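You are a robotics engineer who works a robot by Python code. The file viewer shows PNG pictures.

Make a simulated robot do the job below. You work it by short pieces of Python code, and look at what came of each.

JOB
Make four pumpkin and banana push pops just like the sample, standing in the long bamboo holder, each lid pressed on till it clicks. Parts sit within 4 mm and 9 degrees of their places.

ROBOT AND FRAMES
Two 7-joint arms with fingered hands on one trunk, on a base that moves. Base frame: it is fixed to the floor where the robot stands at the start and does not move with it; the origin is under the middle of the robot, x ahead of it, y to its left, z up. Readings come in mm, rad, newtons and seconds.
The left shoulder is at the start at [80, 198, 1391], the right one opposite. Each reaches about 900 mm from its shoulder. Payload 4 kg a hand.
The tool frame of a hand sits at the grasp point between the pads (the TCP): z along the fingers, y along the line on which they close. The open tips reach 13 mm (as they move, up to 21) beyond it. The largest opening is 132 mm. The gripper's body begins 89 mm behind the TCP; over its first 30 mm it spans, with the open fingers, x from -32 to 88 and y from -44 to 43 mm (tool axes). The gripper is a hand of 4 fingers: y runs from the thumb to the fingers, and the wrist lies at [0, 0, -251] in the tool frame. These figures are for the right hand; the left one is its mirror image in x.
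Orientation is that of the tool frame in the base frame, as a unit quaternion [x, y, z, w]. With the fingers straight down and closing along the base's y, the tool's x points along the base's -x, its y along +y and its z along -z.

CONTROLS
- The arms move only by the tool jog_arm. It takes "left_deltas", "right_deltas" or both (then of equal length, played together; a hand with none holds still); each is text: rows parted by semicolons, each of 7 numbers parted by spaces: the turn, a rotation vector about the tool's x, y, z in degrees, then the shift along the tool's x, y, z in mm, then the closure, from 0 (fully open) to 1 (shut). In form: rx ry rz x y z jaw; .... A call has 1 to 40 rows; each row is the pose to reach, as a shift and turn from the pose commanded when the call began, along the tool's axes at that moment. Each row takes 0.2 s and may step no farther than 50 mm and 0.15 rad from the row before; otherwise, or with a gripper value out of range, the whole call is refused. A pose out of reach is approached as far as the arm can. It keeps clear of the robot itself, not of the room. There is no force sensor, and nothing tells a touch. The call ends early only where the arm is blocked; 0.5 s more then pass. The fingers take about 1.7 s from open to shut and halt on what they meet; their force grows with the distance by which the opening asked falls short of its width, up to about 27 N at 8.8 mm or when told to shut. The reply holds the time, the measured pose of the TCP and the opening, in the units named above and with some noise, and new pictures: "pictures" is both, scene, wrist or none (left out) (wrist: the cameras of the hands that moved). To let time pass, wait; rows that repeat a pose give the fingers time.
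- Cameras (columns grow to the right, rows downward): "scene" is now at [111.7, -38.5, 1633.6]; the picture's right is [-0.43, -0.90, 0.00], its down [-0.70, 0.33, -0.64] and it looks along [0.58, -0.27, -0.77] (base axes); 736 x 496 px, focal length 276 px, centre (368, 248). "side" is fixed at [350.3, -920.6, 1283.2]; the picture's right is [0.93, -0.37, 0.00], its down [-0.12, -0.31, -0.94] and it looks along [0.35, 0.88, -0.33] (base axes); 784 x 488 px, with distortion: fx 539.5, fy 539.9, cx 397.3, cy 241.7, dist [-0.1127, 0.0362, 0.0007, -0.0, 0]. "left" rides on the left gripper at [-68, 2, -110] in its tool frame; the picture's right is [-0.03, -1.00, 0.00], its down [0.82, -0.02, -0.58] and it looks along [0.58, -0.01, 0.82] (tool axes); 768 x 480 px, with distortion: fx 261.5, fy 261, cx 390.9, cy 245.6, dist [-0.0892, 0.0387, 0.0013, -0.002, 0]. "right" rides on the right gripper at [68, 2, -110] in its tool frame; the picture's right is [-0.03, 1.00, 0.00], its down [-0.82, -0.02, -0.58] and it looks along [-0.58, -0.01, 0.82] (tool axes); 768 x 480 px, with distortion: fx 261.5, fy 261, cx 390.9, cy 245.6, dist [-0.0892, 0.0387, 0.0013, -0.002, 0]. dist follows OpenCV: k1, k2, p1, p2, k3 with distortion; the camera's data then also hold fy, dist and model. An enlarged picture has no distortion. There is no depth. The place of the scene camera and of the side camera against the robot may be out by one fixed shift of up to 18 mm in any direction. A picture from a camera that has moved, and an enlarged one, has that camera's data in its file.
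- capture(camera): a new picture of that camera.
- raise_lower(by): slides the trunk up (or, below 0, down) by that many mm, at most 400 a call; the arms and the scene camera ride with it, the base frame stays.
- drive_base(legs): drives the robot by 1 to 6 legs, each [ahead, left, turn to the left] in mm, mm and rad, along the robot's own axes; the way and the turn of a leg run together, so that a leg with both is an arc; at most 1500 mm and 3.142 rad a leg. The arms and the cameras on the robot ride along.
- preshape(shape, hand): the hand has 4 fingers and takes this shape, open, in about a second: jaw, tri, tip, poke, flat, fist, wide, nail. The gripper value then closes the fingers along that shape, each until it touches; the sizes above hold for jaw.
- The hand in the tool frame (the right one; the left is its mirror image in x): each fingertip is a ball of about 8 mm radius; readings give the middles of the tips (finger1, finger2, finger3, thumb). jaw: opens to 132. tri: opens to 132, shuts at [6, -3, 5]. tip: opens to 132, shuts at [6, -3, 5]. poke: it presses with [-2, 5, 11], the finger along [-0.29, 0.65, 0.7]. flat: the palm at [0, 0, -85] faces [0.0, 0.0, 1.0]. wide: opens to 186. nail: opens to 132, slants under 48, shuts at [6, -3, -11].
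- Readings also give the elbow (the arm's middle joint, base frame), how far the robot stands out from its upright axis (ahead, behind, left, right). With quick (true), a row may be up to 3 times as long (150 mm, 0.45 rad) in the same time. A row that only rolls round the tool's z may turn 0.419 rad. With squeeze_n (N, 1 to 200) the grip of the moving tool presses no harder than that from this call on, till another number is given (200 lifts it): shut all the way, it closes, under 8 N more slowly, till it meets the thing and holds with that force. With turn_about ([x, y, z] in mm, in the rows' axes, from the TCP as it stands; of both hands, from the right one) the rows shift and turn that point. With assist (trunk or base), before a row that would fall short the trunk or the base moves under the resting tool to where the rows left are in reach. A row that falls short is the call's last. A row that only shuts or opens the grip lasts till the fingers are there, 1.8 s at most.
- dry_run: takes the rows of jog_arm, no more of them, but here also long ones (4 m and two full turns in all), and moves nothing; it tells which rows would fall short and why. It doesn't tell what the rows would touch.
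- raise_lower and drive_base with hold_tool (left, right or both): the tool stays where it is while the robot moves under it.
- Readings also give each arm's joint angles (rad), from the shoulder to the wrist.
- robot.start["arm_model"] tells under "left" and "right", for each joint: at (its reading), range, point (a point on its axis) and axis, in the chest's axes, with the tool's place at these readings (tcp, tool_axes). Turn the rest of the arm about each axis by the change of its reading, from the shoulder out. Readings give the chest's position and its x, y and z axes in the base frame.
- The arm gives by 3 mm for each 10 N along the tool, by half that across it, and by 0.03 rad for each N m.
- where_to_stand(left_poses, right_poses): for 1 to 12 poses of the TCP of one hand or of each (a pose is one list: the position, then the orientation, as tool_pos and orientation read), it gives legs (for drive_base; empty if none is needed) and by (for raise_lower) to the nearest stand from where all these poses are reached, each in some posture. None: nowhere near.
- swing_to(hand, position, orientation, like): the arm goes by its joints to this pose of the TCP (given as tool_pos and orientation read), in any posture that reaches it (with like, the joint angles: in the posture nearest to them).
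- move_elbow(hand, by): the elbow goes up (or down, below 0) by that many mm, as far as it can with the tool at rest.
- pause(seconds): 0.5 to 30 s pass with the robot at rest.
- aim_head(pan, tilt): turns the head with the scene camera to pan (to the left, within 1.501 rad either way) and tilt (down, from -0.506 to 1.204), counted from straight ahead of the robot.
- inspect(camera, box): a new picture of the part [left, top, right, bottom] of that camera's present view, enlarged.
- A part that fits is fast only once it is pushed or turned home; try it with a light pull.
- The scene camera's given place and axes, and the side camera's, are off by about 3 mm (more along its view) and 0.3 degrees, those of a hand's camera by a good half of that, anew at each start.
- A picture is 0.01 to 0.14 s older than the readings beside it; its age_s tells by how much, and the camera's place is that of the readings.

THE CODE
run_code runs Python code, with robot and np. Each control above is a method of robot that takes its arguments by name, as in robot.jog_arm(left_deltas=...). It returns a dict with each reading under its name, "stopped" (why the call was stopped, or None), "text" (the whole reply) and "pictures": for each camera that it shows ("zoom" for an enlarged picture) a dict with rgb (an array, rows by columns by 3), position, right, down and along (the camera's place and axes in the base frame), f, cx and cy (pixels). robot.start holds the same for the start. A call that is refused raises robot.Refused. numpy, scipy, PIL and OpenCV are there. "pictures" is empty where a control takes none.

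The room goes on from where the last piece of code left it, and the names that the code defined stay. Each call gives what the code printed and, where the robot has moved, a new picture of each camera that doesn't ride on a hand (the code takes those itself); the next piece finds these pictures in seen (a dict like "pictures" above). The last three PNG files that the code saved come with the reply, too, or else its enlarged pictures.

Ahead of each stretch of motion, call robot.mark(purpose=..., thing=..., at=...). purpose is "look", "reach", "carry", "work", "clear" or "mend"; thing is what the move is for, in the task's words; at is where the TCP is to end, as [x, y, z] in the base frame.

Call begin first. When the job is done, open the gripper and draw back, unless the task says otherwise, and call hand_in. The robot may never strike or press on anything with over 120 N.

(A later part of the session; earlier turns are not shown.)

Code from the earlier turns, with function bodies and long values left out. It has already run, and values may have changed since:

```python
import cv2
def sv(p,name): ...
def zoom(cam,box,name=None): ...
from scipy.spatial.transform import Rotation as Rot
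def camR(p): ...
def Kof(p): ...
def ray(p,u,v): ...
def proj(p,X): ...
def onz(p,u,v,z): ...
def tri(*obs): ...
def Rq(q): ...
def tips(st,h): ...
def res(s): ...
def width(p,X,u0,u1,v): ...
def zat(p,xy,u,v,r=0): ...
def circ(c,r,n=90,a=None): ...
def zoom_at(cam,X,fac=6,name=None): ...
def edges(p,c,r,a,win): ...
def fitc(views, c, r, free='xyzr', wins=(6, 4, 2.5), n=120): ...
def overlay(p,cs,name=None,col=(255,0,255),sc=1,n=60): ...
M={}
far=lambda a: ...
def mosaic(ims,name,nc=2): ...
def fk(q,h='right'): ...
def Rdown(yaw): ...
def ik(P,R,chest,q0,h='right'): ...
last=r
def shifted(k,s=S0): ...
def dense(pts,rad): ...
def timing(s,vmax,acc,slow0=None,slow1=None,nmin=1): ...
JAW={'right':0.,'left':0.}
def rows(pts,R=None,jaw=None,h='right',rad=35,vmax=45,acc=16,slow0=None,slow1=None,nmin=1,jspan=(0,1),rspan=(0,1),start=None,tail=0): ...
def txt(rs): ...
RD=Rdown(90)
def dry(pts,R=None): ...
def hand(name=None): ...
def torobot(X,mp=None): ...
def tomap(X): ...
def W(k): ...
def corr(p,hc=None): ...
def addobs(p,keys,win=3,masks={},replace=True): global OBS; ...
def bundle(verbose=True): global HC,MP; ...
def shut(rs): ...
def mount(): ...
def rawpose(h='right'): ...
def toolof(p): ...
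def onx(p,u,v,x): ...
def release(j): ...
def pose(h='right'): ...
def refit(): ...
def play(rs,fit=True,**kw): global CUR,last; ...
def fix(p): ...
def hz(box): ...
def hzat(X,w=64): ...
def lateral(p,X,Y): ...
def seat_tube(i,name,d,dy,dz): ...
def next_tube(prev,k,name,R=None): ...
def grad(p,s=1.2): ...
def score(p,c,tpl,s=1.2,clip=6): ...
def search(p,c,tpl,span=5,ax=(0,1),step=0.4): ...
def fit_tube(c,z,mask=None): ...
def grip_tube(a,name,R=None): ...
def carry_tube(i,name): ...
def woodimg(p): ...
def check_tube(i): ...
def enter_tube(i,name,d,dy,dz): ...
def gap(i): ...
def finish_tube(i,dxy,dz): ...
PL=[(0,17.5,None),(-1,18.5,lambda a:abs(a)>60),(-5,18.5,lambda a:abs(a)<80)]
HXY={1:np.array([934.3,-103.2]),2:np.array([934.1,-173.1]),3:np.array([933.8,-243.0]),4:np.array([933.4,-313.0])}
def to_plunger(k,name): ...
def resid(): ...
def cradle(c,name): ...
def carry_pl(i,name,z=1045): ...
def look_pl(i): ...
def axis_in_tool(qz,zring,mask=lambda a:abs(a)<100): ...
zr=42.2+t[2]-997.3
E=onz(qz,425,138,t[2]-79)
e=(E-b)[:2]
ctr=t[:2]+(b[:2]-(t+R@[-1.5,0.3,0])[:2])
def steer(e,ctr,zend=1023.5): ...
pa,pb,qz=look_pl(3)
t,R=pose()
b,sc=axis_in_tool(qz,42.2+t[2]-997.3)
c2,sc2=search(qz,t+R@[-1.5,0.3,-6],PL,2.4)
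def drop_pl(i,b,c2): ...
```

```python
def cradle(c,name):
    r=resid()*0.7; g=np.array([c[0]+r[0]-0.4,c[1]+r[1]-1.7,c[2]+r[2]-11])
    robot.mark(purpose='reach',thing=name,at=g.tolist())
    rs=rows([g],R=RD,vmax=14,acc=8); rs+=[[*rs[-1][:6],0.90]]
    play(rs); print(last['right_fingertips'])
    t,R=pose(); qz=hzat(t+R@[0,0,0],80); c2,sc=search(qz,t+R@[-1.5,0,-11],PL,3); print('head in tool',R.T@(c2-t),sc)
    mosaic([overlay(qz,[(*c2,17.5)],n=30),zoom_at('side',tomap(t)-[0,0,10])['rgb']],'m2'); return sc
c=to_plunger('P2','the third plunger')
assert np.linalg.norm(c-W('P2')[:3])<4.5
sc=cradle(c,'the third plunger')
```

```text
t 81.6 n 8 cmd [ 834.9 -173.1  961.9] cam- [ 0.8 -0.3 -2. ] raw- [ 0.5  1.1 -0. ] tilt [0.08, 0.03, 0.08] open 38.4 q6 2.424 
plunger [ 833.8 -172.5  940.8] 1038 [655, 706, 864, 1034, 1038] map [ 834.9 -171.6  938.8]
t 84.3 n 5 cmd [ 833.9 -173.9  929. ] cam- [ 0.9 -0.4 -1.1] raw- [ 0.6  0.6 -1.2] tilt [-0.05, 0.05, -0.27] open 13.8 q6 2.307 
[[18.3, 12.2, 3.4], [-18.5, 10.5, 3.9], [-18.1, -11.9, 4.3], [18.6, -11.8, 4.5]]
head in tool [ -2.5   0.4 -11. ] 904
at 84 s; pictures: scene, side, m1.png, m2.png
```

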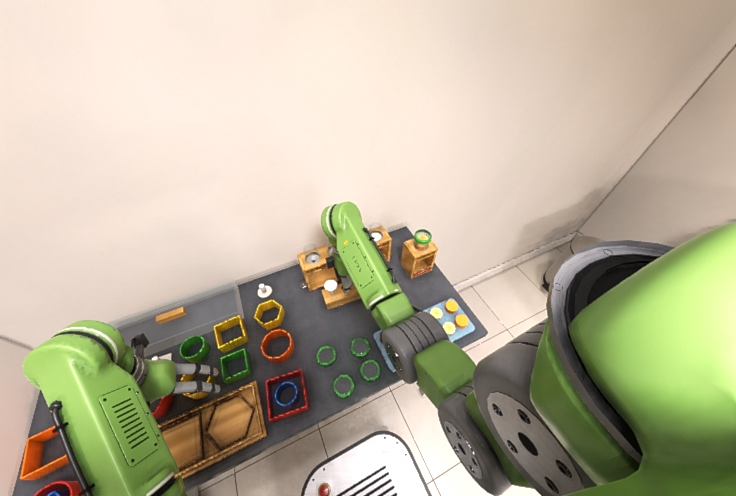

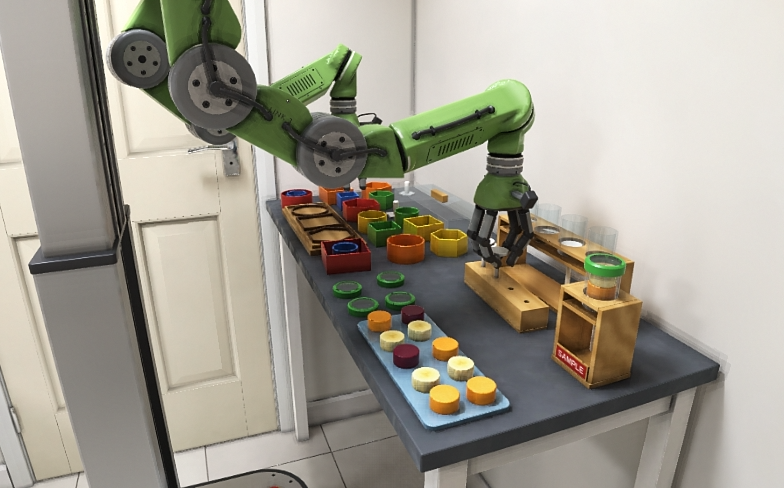

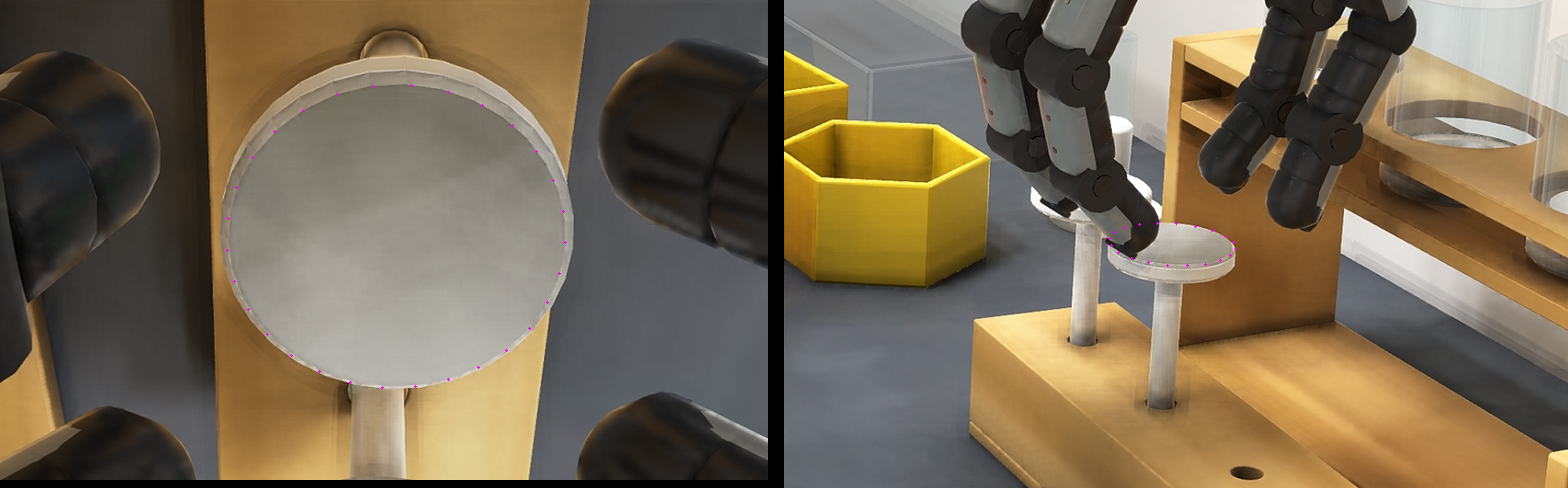

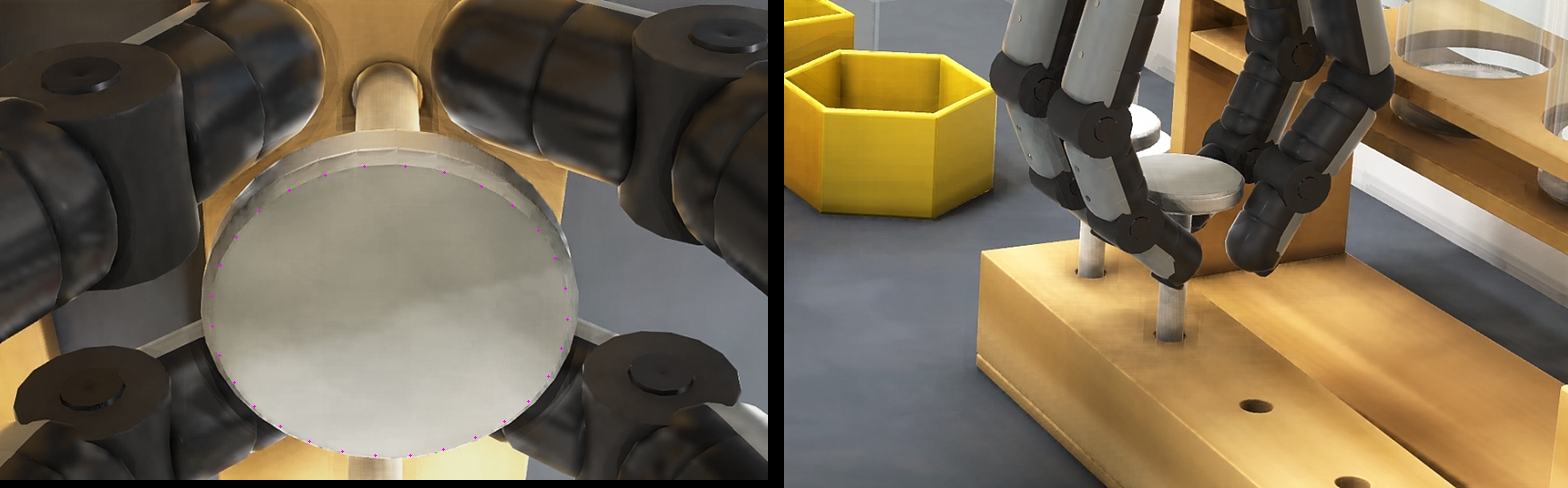

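```python
HXY[2]=np.array([933.5,-173.2])
carry_pl(2,'the third plunger'); pa,pb,qz=look_pl(2)
t,R=pose(); b,sc=axis_in_tool(qz,42.2+t[2]-997.3); c2,sc2=search(qz,t+R@[-1.5,0.3,-6],PL,2.4); print('axis',R.T@(b-t),sc,'head',R.T@(c2-t),sc2)
```

```text
t 87.1 n 12 cmd [ 933.5 -173.2 1045. ] cam- [-0.7  0.2 -0.2] raw- [ 0.5 -0.6 -0.5] tilt [-0.02, 0.07, -0.32] open 13.2 q6 2.498 
[[18.9, 14.4, 5.1], [-18.5, 14.7, 5.3], [-18.1, -14.7, 6.3], [18.4, -14.0, 4.8]]
Traceback (most recent call last):
  File "code64", line 3, in <module>
    carry_pl(2,'the third plunger'); pa,pb,qz=look_pl(2)
                                              ~~~~~~~^^^
  File "code60", line 7, in look_pl
    H=M['H%d'%i]; pa=zoom_at('side',H[:3]+[0,0,40],fac=6); pb=zoom_at('scene',H[:3]+[0,0,30],fac=9); t,R=pose(); qz=hzat(t+R@[0,0,25],110)
                                                                                                                    ~~~~^^^^^^^^^^^^^^^^^^
  File "code29", line 31, in hzat
    u,v=proj(fix(CUR),X[:3])[0]; h=w*0.625; u=np.clip(u,w,768-w); v=np.clip(v,h,480-h); return hz((u-w,v-h,u+w,v+h))
                                                                                               ~~^^^^^^^^^^^^^^^^^^^
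  File "code29", line 28, in hz
    assert np.allclose(p['along'],CUR['along'],atol=2e-3),(p['along'],CUR['along'])
           ~~~~~~~~~~~^^^^^^^^^^^^^^^^^^^^^^^^^^^^^^^^^^^
AssertionError: (array([ 0. ,  0.6, -0.8]), array([ 0. ,  0.6, -0.8]))
at 87 s; pictures: scene, side, 368_zoom.png, 370_zoom.png, 371_zoom.png
```

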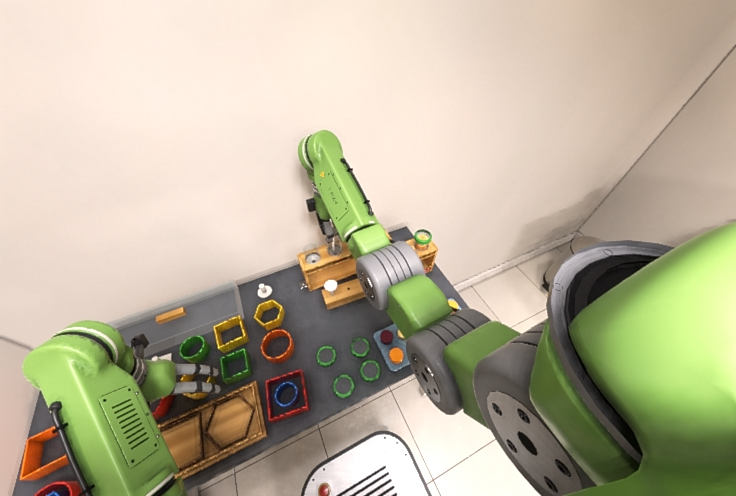

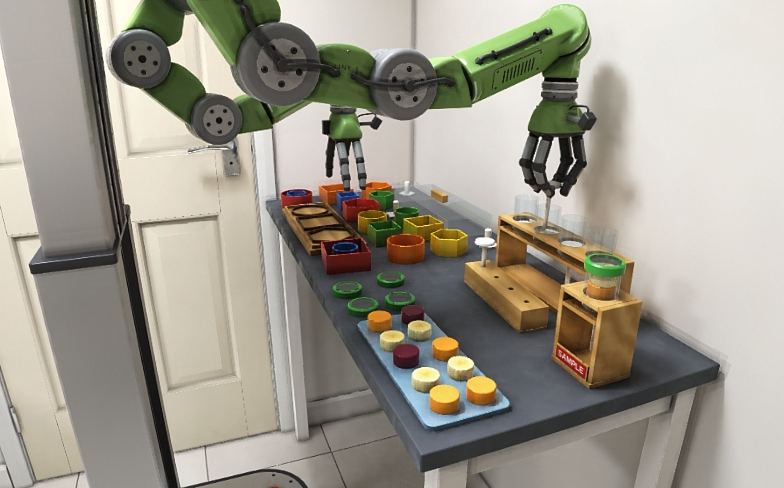

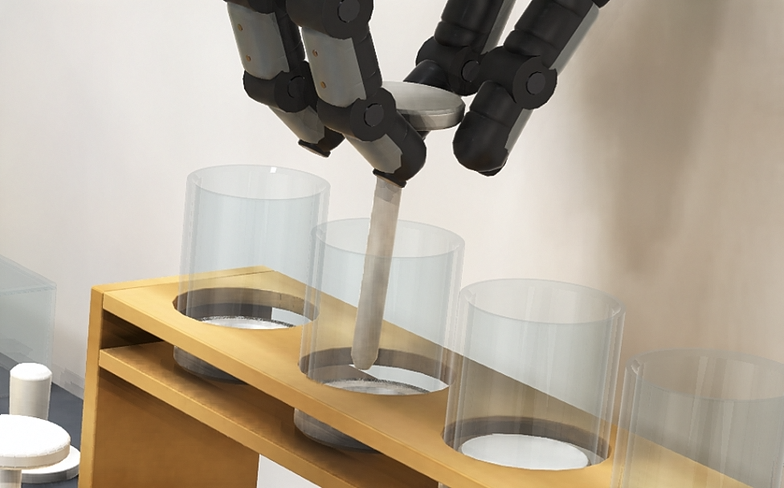

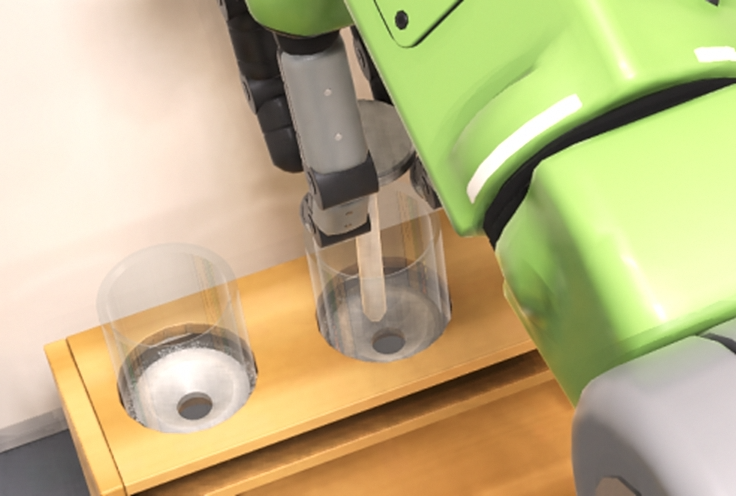

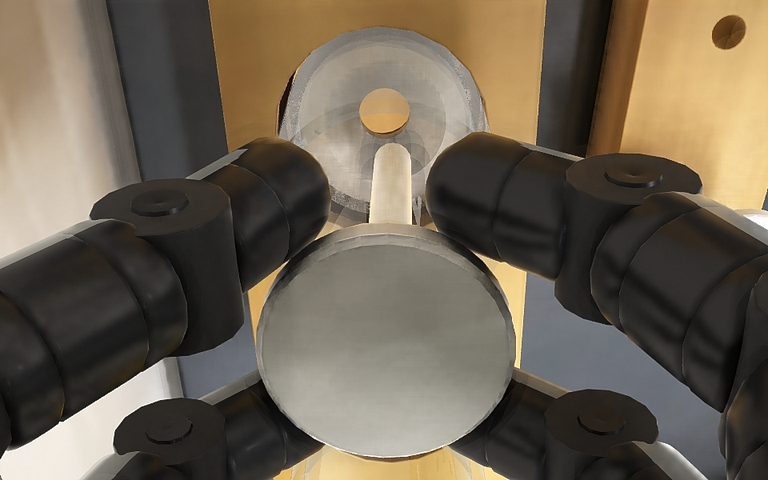

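```python
def hz(box): return fix(zoom('right',[int(b) for b in box]))
t,R=pose(); qz=hzat(t+R@[0,0,25],110)
b,sc=axis_in_tool(qz,42.2+t[2]-997.3); E=onz(qz,392,160,t[2]-79); print('axis',R.T@(b-t),sc,'end',E-b)
ctr=t[:2]+(b[:2]-(t+R@[-1.5,0.3,0])[:2])+[-0.5,0.3]
def steer(e,ctr,zend=1023.5):
    t=pose()[0]; n=np.linalg.norm(e); sh=-e/n*max(0,n-2.5)
    a=np.r_[t[:2]+sh,t[2]-9]; b=np.r_[t[:2]+sh,t[2]-17]
    play(rows([a,b,np.r_[ctr,zend]] if n>4.5 else [np.r_[ctr,t[2]-8],np.r_[ctr,zend]],rad=3,vmax=7,acc=4))
steer((E-b)[:2],ctr); pa,pb,qz=look_pl(2)
t,R=pose(); b,sc=axis_in_tool(qz,42.2+t[2]-997.3); c2,sc2=search(qz,t+R@[-1.5,0.3,-6],PL,2.4); print('axis',R.T@(b-t),sc,'head',R.T@(c2-t),sc2)
```

```text
axis [-1.6  0.2 96.9] 934 end [-1.6  4.5 17.9]
t 88.6 n 5 cmd [ 933.1 -172.8 1023.6] cam- [-0.6  0.2  0.8] raw- [-0.6  0.8  1. ] tilt [-0.02, 0.06, -0.23] open 13.2 q6 2.431 
axis [-0.8  0.1 75.5] 635 head [-2.1  0.  -6. ] 947
at 89 s; pictures: scene, side, m1.png
```

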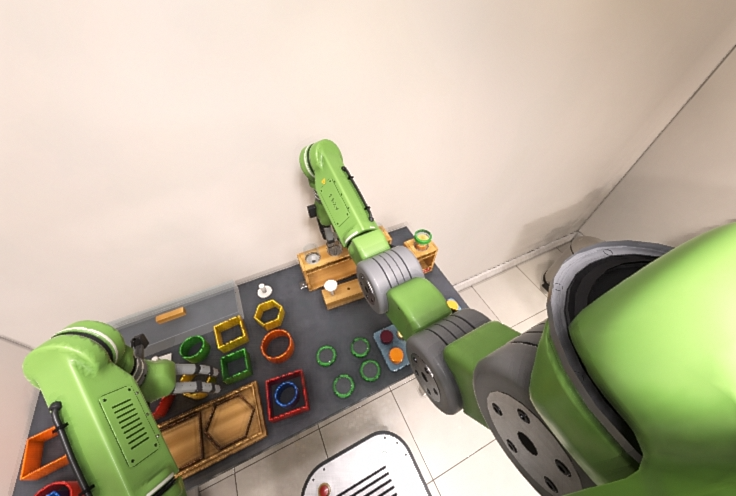

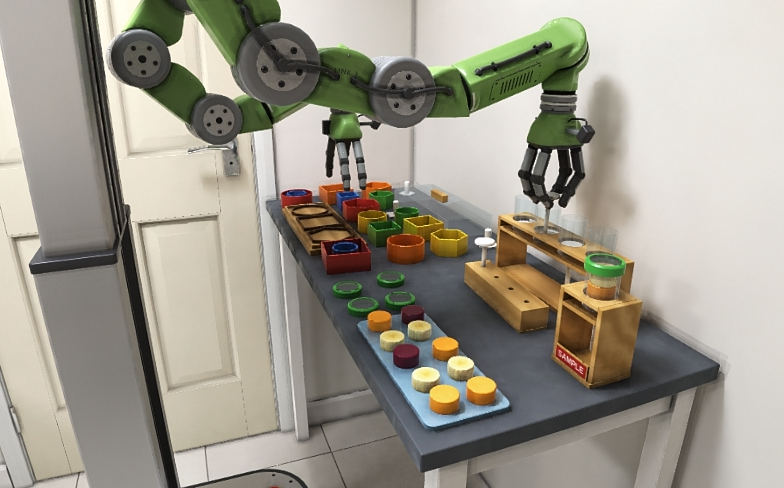

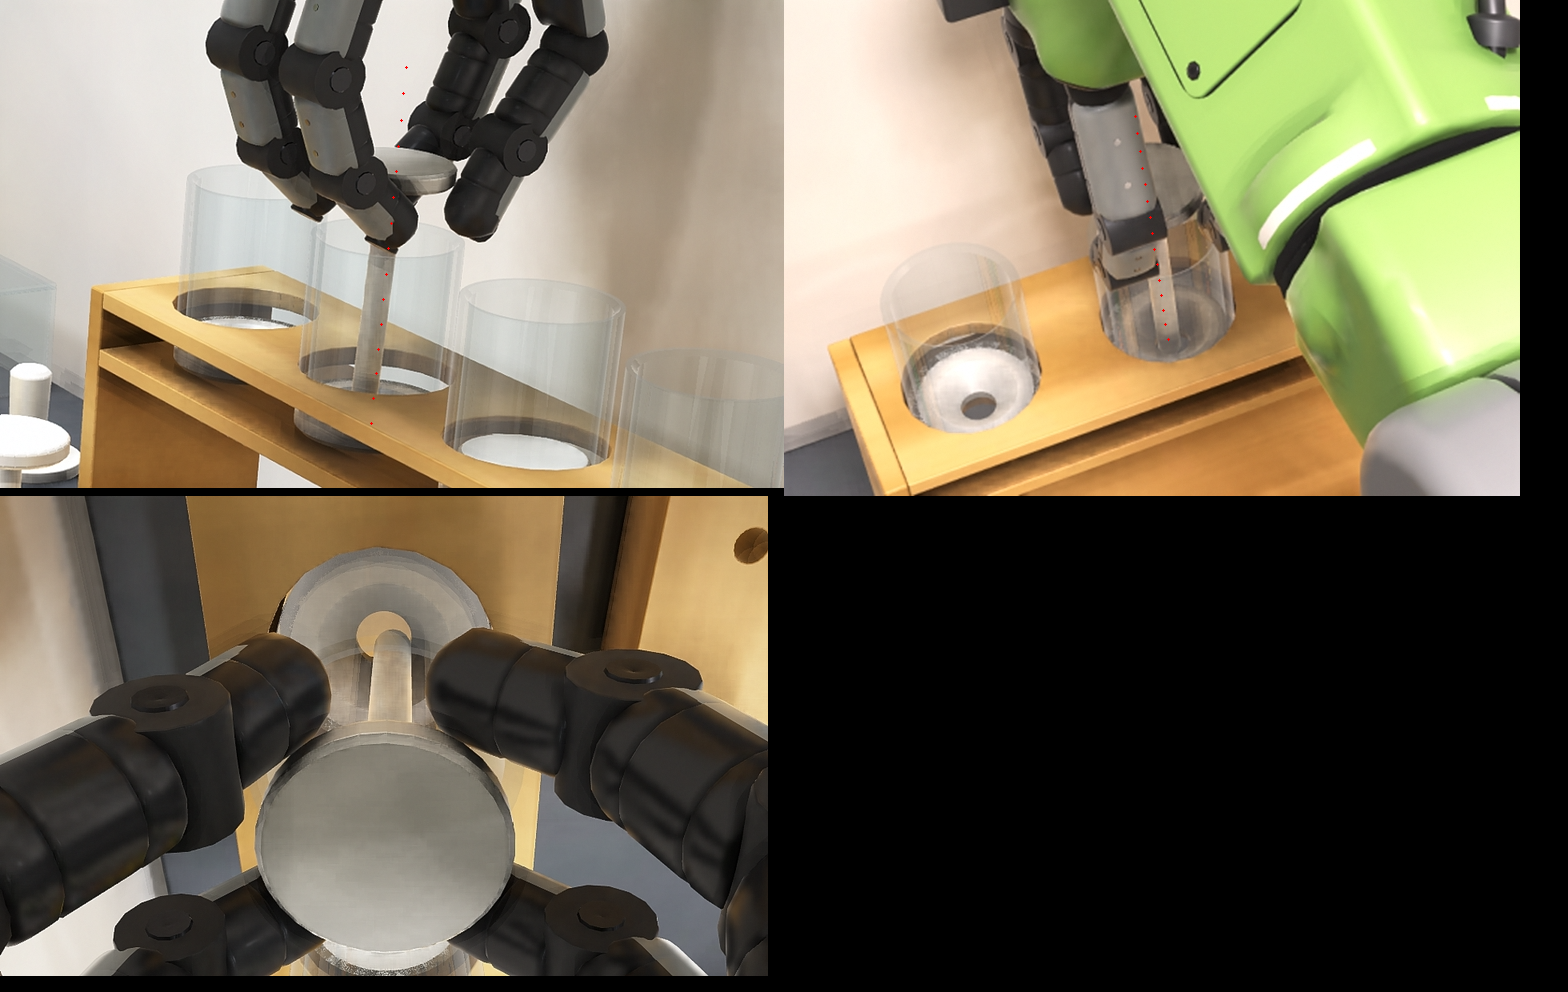

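```python
drop_pl(2,b+[0,0.4,0],c2)
```

```text
t 90.5 n 6 cmd [ 933.  -173.7 1023.1] cam- [-0.3  0.1 -0. ] raw- [0.2 0.5 1. ] tilt [-0.06, 0.04, -0.26] open 37.8 q6 2.429 
on floor? [-2.5 -0.1 62. ] 1061
at 90 s; pictures: scene, side, m1.png
```

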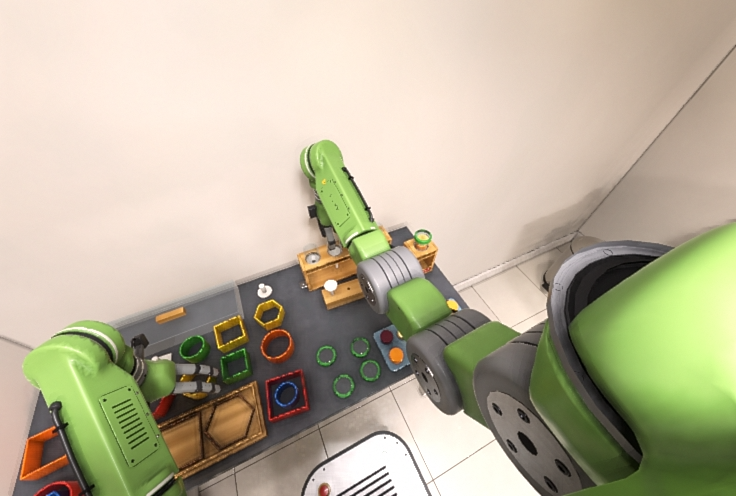

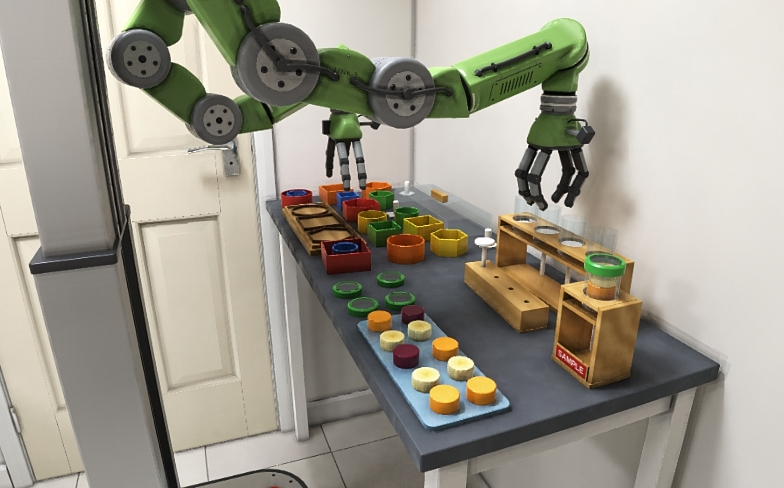

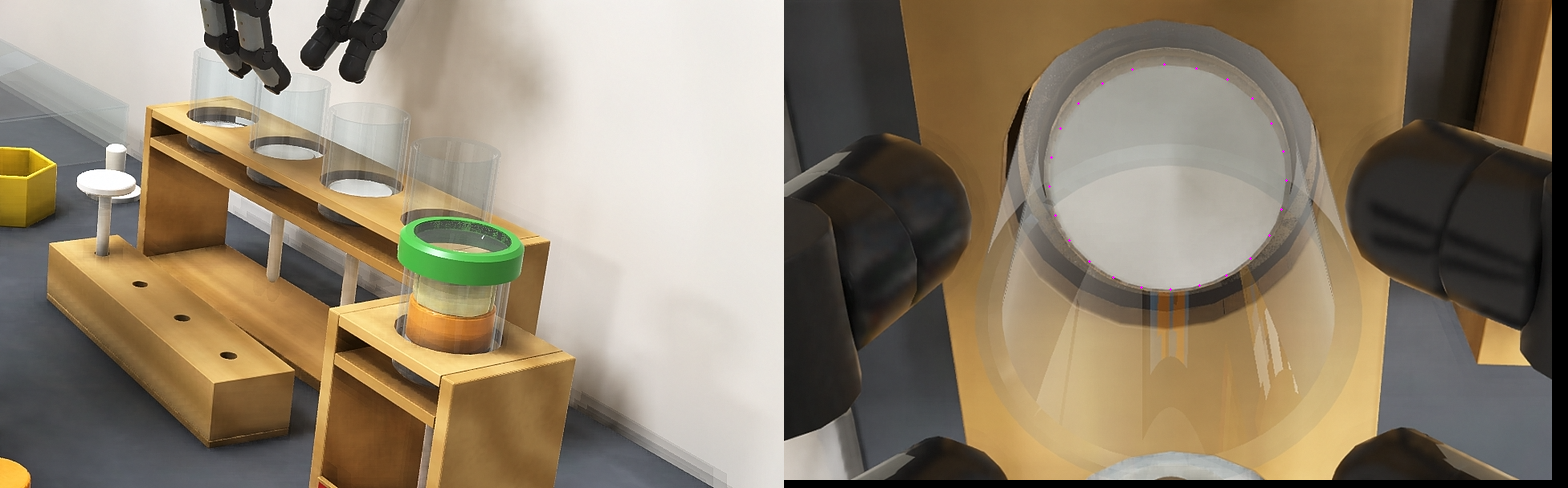

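```python
c=to_plunger('P1','the fourth plunger')
assert np.linalg.norm(c-W('P1')[:3])<4.5
sc=cradle(c,'the fourth plunger')
assert sc>600
HXY[1]=np.array([933.9,-103.3])
carry_pl(1,'the fourth plunger'); pa,pb,qz=look_pl(1)
t,R=pose(); b,sc=axis_in_tool(qz,42.2+t[2]-997.3); c2,sc2=search(qz,t+R@[-1.5,0.3,-6],PL,2.4); print('axis',R.T@(b-t),sc,'head',R.T@(c2-t),sc2)
```

```text
t 93.0 n 7 cmd [ 837.9 -120.9  962. ] cam- [-0.6  1.7  1. ] raw- [-1.1  1.2 -0.3] tilt [-0.02, 0.04, -0.22] open 38.1 q6 2.4 
plunger [ 838.3 -120.6  939.9] 1062 [658, 696, 847, 1062, 1025] map [ 837.9 -119.5  938.9]
t 95.6 n 5 cmd [ 837.3 -121.3  929.1] cam- [-0.1 -0.7 -1.2] raw- [-0.3  0.5 -0.1] tilt [-0.06, 0.08, -0.21] open 13.8 q6 2.274 
[[18.0, 14.1, 5.5], [-18.0, 13.5, 4.1], [-18.6, -13.9, 5.0], [18.8, -14.8, 4.9]]
head in tool [ -2.7   0.  -11. ] 752
t 98.6 n 12 cmd [ 934.  -103.3 1045. ] cam- [0.8 0.7 0.6] raw- [ 0.9 -0.3  0.4] tilt [-0.03, 0.03, -0.22] open 13.5 q6 2.452 
[[18.0, 14.1, 5.5], [-17.6, 14.7, 5.4], [-18.6, -13.9, 5.0], [18.8, -14.8, 4.9]]
axis [-1.2  0.2 96.9] 888 head [-1.8 -0.2 -6. ] 919
at 99 s; pictures: scene, side, m2.png, m1.png
```

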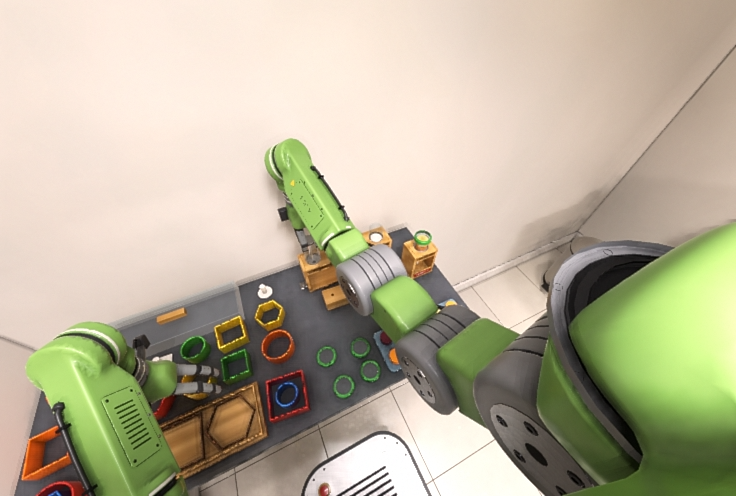

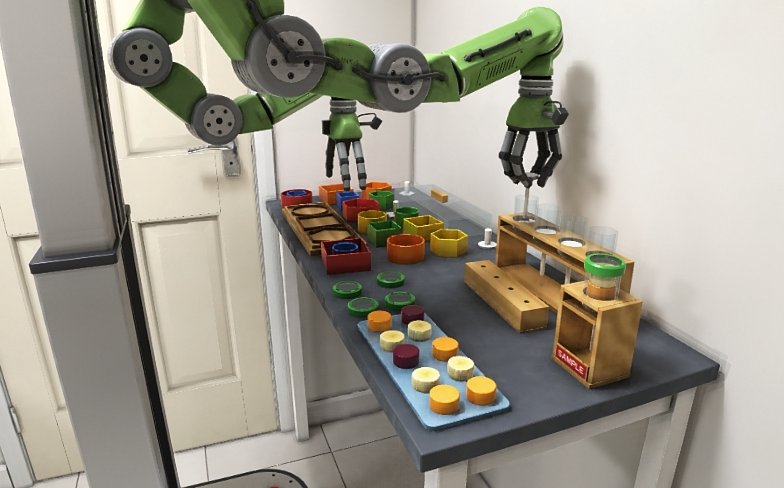

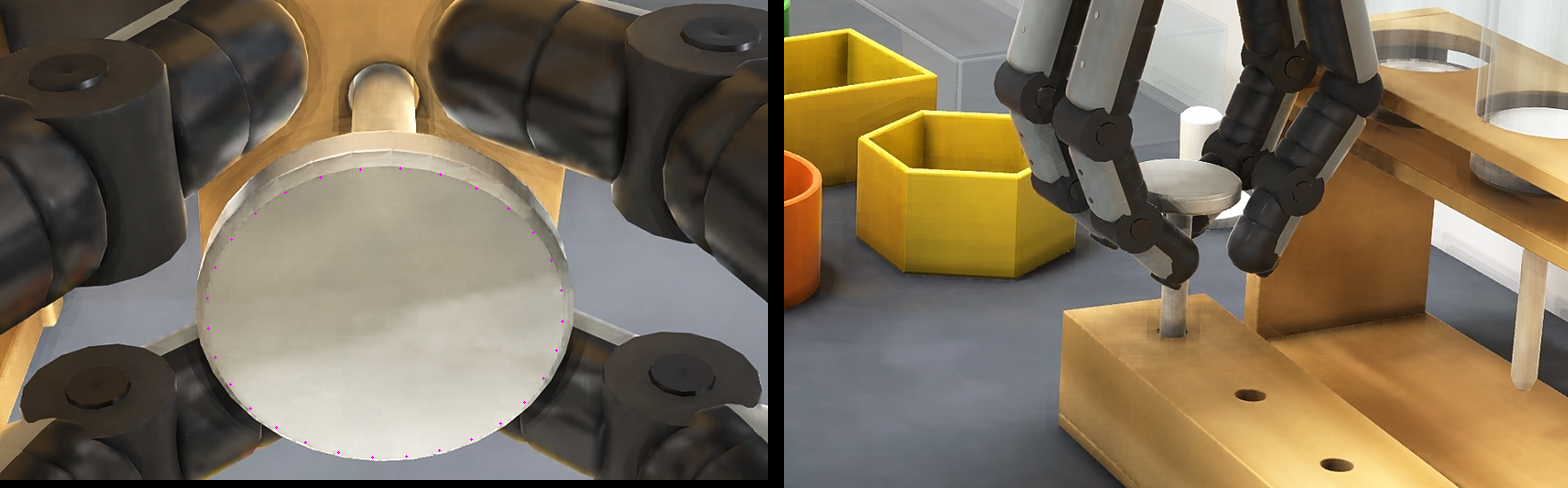

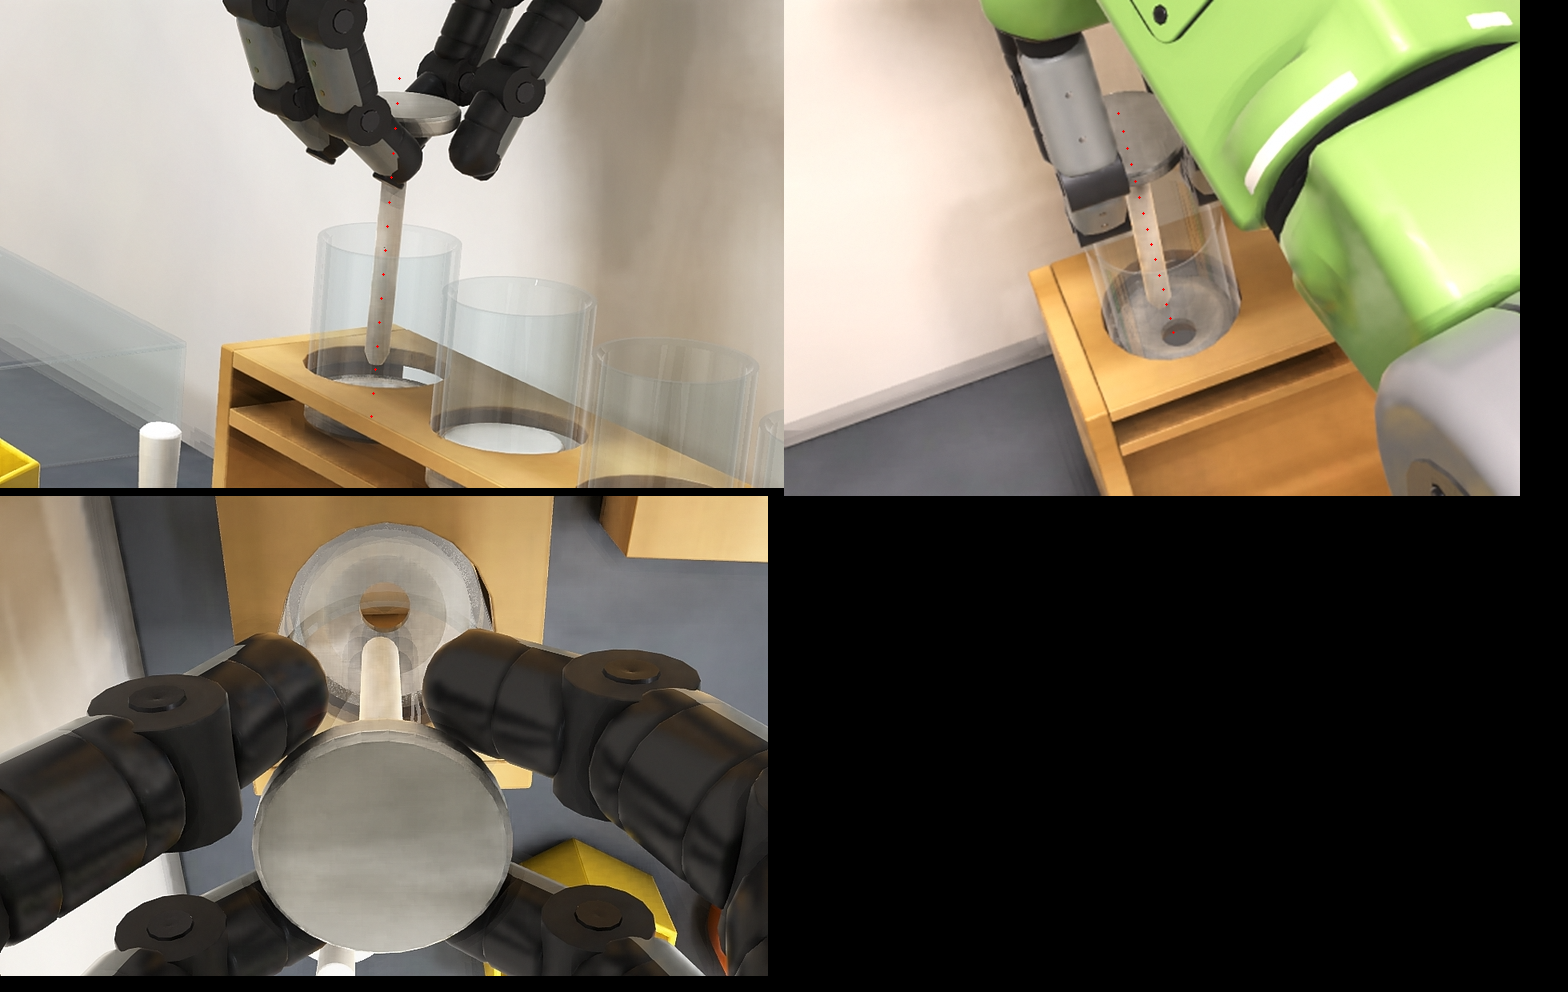

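```python
ctr=t[:2]+(b[:2]-c2[:2])
steer(np.array([1.,2.]),ctr)
t,R=pose(); qz=hzat(t+R@[0,0,25],110); b,sc=axis_in_tool(qz,42.2+t[2]-997.3); c2,sc2=search(qz,t+R@[-1.5,0.3,-6],PL,2.4); print('axis',R.T@(b-t),sc,'head',R.T@(c2-t),sc2)
sv(qz,'m2.png')
if np.linalg.norm((b-c2)[:2])<2 and sc2>700: drop_pl(1,b,c2)
```

```text
t 99.9 n 5 cmd [ 933.6 -103.9 1023.4] cam- [-0.5 -0.4 -1.4] raw- [-0.   0.1 -0.5] tilt [-0.08, 0.08, -0.25] open 13.5 q6 2.382 
axis [-4.6  1.5 75.3] 481 head [-1.9 -0.2 -6. ] 985
at 100 s; pictures: scene, side, m2.png
```

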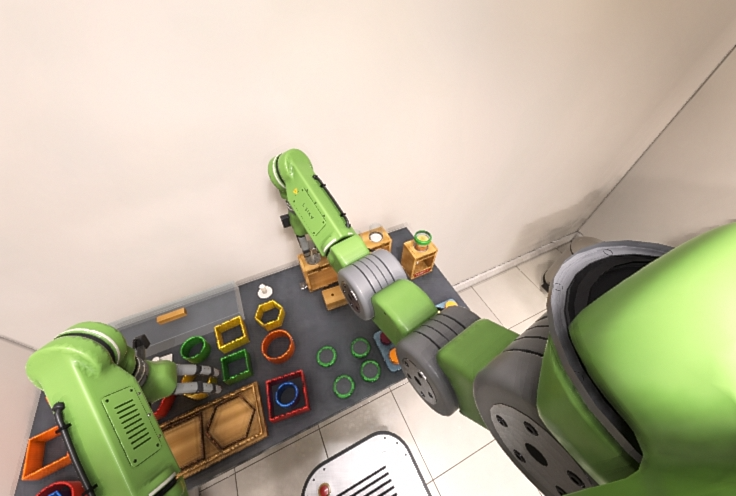

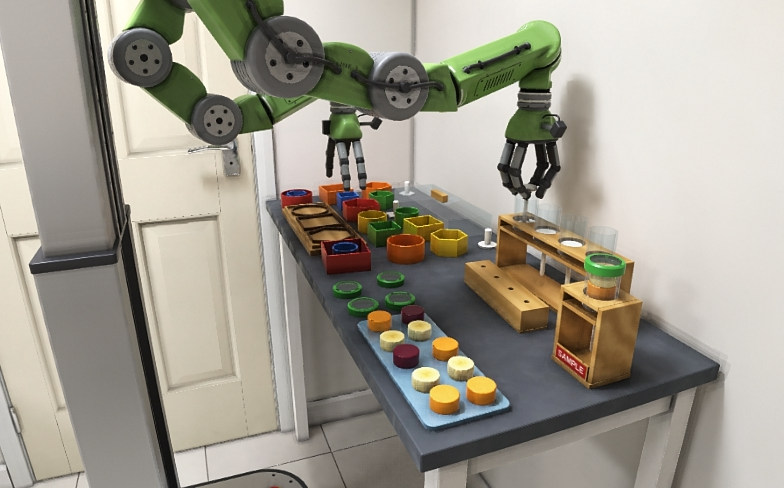

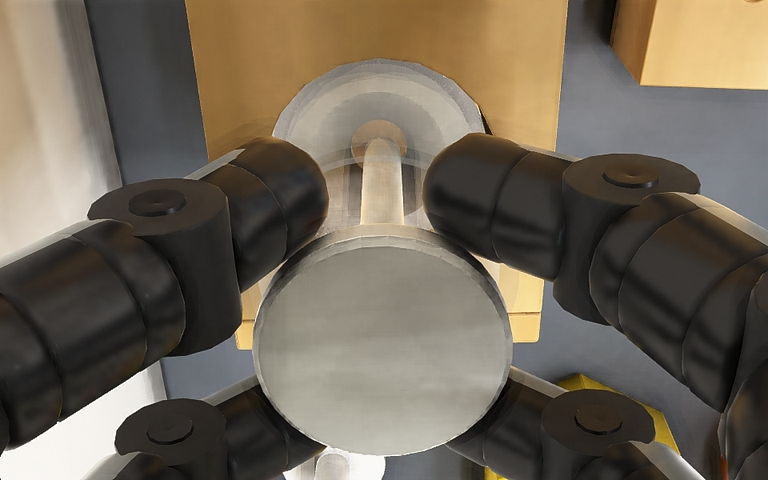

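```python
b=onz(qz,378.5,144,t[2]-74.5); print(R.T@(b-t))
H=M['H1']; pa=zoom_at('side',H[:3]+[0,0,50],fac=8)
cs,sc=search(pa,H[:3]+[0,0,65],[(0,17.5,lambda a:a>0),(-1,18.5,lambda a:(a>0)&(a<90)),(-5,18.5,lambda a:(a>0)&(a<80))],3,ax=(0,2)); 
rm,sc2=search(pa,H[:3]+[0,0,42.3],[(0,22.5,None),(0,19.5,None)],2,ax=(0,2)); print(cs-H[:3],rm-H[:3],lateral(pa,cs,rm))
overlay(pa,[(*cs,17.5),(*rm,22.5)],'m1',n=30)
```

```text
[-0.7 -1.  74.5]
[ 0.2  0.  64.2] [ 1.1  0.  41.9] (array([ 0.8, -0.6]), -0.7313602609355675)
at 100 s; pictures: m1.png
```

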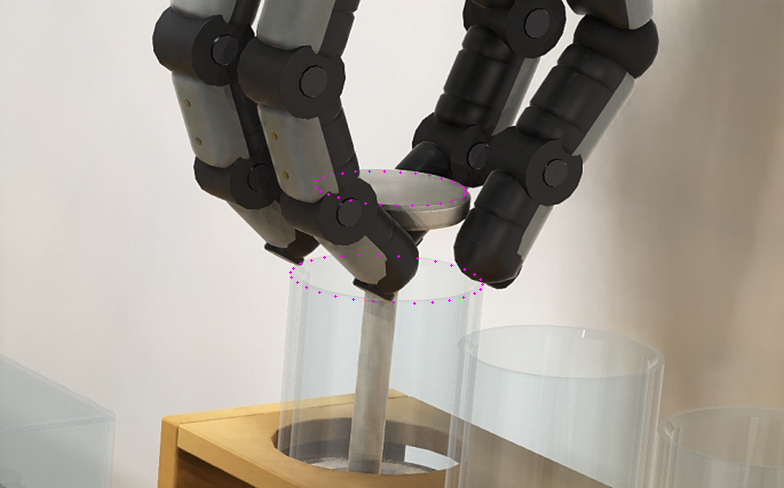

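```python
drop_pl(1,c2+[0.7,-0.5,0],c2)
p=zoom('side',[325,260,525,435],'s3'); overlay(p,[M[k] for k in M if k[0] in 'KBRL'],'m2',n=20,sc=1.5)
print({k:W(k) for k in M if k[0] in 'KB'})
```

```text
t 101.8 n 6 cmd [ 934.4 -104.4 1022.8] cam- [-0.1  0.3 -0.5] raw- [ 0.9  0.2 -0.5] tilt [-0.05, 0.04, -0.23] open 38.0 q6 2.379 
on floor? [-1.4 -0.7 61.7] 1098
{'K1': array([ 601.9, -212.2,  875.9,   18.7]), 'K2': array([ 660.2, -324.6,  875.6,   18.3]), 'K3': array([ 656.8, -432.4,  876.1,   18.3]), 'K4': array([ 606.1, -431.7,  876.1,   18.3]), 'B1': array([ 647.5, -261.7,  874.8,   17.5]), 'B2': array([ 598.3, -276.8,  874.6,   18. ]), 'B3': array([ 656.9, -377.1,  875. ,   17.5]), 'B4': array([ 602.8, -384.8,  875.1,   17.7])}
at 102 s; pictures: scene, side, m1.png, s3.png, m2.png
```

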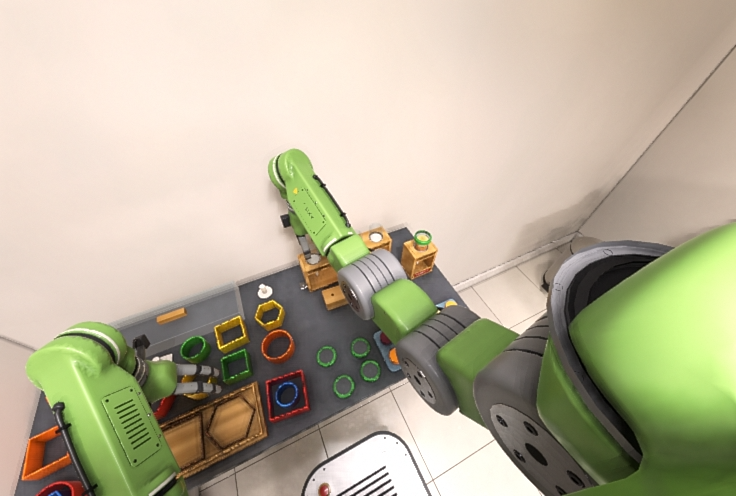

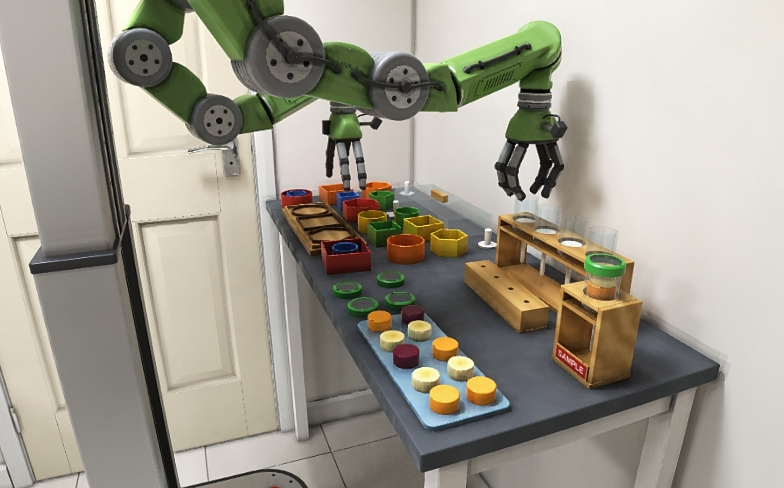

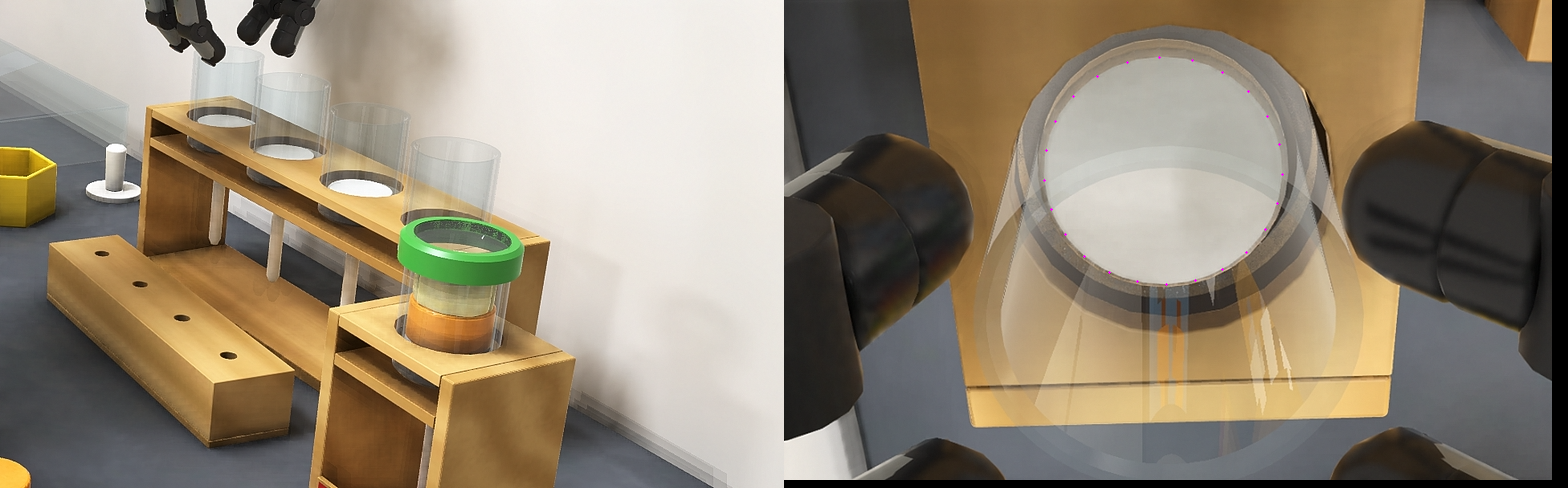

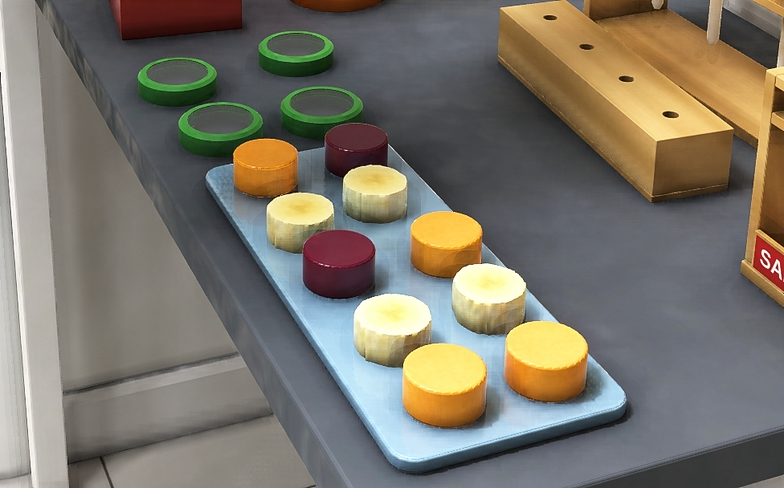

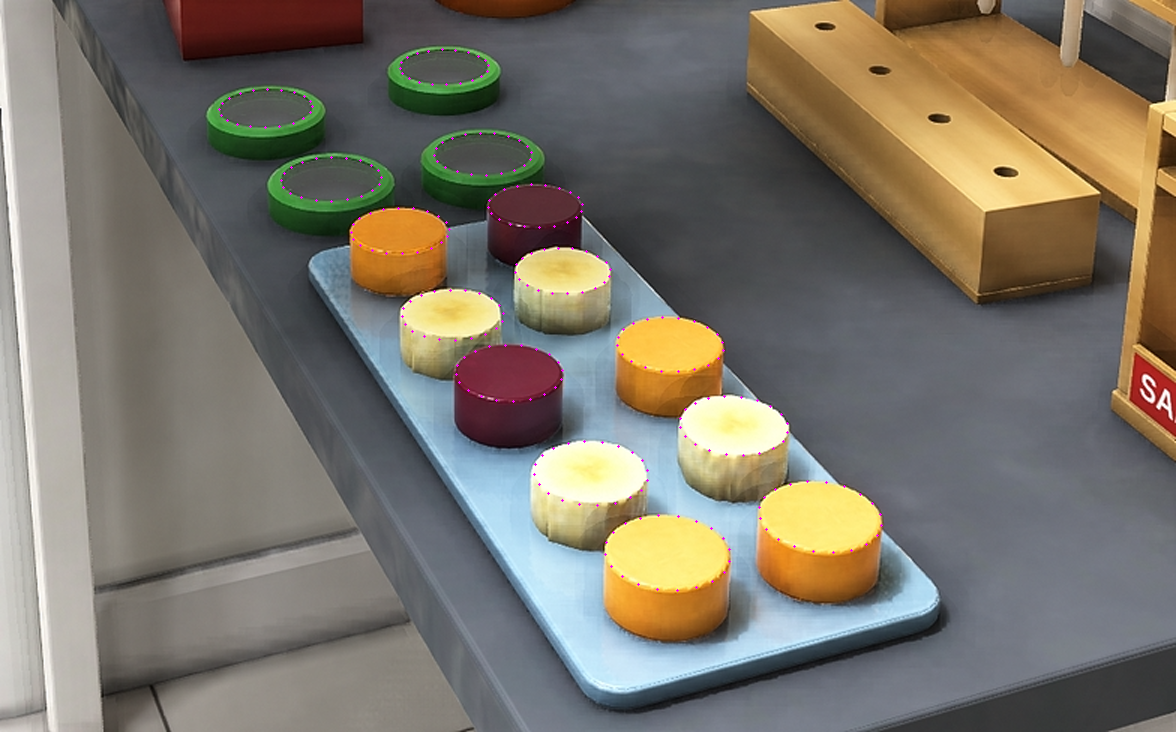

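```python
TOP={1:1007.4,2:1007.4,3:1007.4,4:1007.4}; RAD={i:22.5 for i in TOP}; GONE=set()
def obstacles(skip=()):
    o=[('tube%d'%i,'c',(HXY[i][0],HXY[i][1]+1.5,RAD[i],TOP[i])) for i in TOP]
    o+=[('holder','b',(900,970,-352,-62,965)),('sbox','b',(803,877,-467,-377,965.5)),('sample','c',(841,-422,26.5,1012.5)),('block','b',(803,865,-303,-90,888.5)),('wall','b',(1030,1100,-900,900,2000))]
    o+=[(k,'c',(*W(k)[:2],26.2 if k[0]=='L' else 18.5,W(k)[2])) for k in M if k[0] in 'KBRL' and k not in GONE]
    o+=[('redbox','b',(565,645,18,100,893)),('orangering','c',(745,48,36,888))]
    return [x for x in o if x[0] not in skip]
def sdist(P,kind,a):
    if kind=='c': h=np.hypot(P[:,0]-a[0],P[:,1]-a[1])-a[2]; v=P[:,2]-a[3]
    else:
        dx=np.maximum(a[0]-P[:,0],P[:,0]-a[1]); dy=np.maximum(a[2]-P[:,1],P[:,1]-a[3]); h=np.where((dx>0)&(dy>0),np.hypot(dx,dy),np.maximum(dx,dy)); v=P[:,2]-a[4]
    return np.where((h>0)&(v>0),np.hypot(h,v),np.maximum(h,v))
def handpts(y,held=None):
    S=[]
    for sx in(-18,18):
        for sy in(-1,1):
            J=np.array([[sx,sy*y,5.5,8.3],[sx,sy*(y+13),-11,10],[sx,sy*(y*0.6+35),-45,11],[sx,sy*25,-89,11]])
            for a,b in zip(J[:-1],J[1:]): S+=[a+(b-a)*u for u in np.linspace(0,1,5)]
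    S+=[[72,0,-112,24],[0,0,-110,45]]
    if held: S+=[[held[0]*np.cos(a),held[0]*np.sin(a),held[1],0] for a in np.arange(0,6.28,.4)]
    return np.array(S,float)
def clearance(rs,held=None,skip=(),y=None):
    p0,R0=pose(); rs=np.array([[0,0,0,0,0,0,JAW['right']]]+rs); ob=obstacles(skip); best={}
    for a,b in zip(rs[:-1],rs[1:]):
        for u in np.linspace(0,1,6):
            r=a+(b-a)*u; S=handpts(y or 74-66*r[6],held); R=R0@Rot.from_rotvec(r[:3],degrees=True).as_matrix(); P=p0+R0@r[3:6]+S[:,:3]@R.T
            for n,k,g in ob: best[n]=min(best.get(n,1e9),float((sdist(P,k,g)-S[:,3]).min()))
    out=sorted(best.items(),key=lambda kv:kv[1])[:4]; print('clear',[(k,round(v,1)) for k,v in out]); return out[0][1]
def reach_ok(rs):
    tx=robot.dry_run(right_deltas=txt(rs))['text']; ok=tx.startswith('every row')
    if not ok: print(tx)
    return ok
def path_to(g,zh,jaw,via=None,zc=None):
    t=pose()[0]; yv=t[1]+(g[1]-t[1])*0.25; yv=max(yv,-318)
    pts=[[t[0],t[1],1042],[850,yv,1040]]+([via] if via is not None else [])+[[g[0],g[1],zc or zh+38],[g[0],g[1],zh]]
    rs=rows(pts,R=RD,rad=[14,60]+([60] if via is not None else [])+[35])
    for j,r in enumerate(rs): r[6]=JAW['right'] if j<len(rs)//2 else jaw
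    return rs
g=W('K1')[:3]+[-1,-1,0]; rs=path_to(g,897,0.74); print(len(rs)); cl=clearance(rs); ok=reach_ok(rs)
if ok and cl>0.5:
    robot.mark(purpose='reach',thing='the first pumpkin disc',at=[float(g[0]),float(g[1]),876.5]); play(rs)
    qz=hzat(g,70); overlay(qz,[(*g,18)],'m1',n=24)
```

```text
12
clear [('tube1', 5.3), ('K1', 10.8), ('R1', 15.1), ('B1', 16.9)]
t 104.7 n 12 cmd [ 600.9 -213.3  896.8] cam- [-0.1 -0.4 -1.1] raw- [-1.  -0.6 -1.5] tilt [0.02, -0.11, 0.13] open 35.7 q6 2.26
at 105 s; pictures: scene, side, m1.png
```

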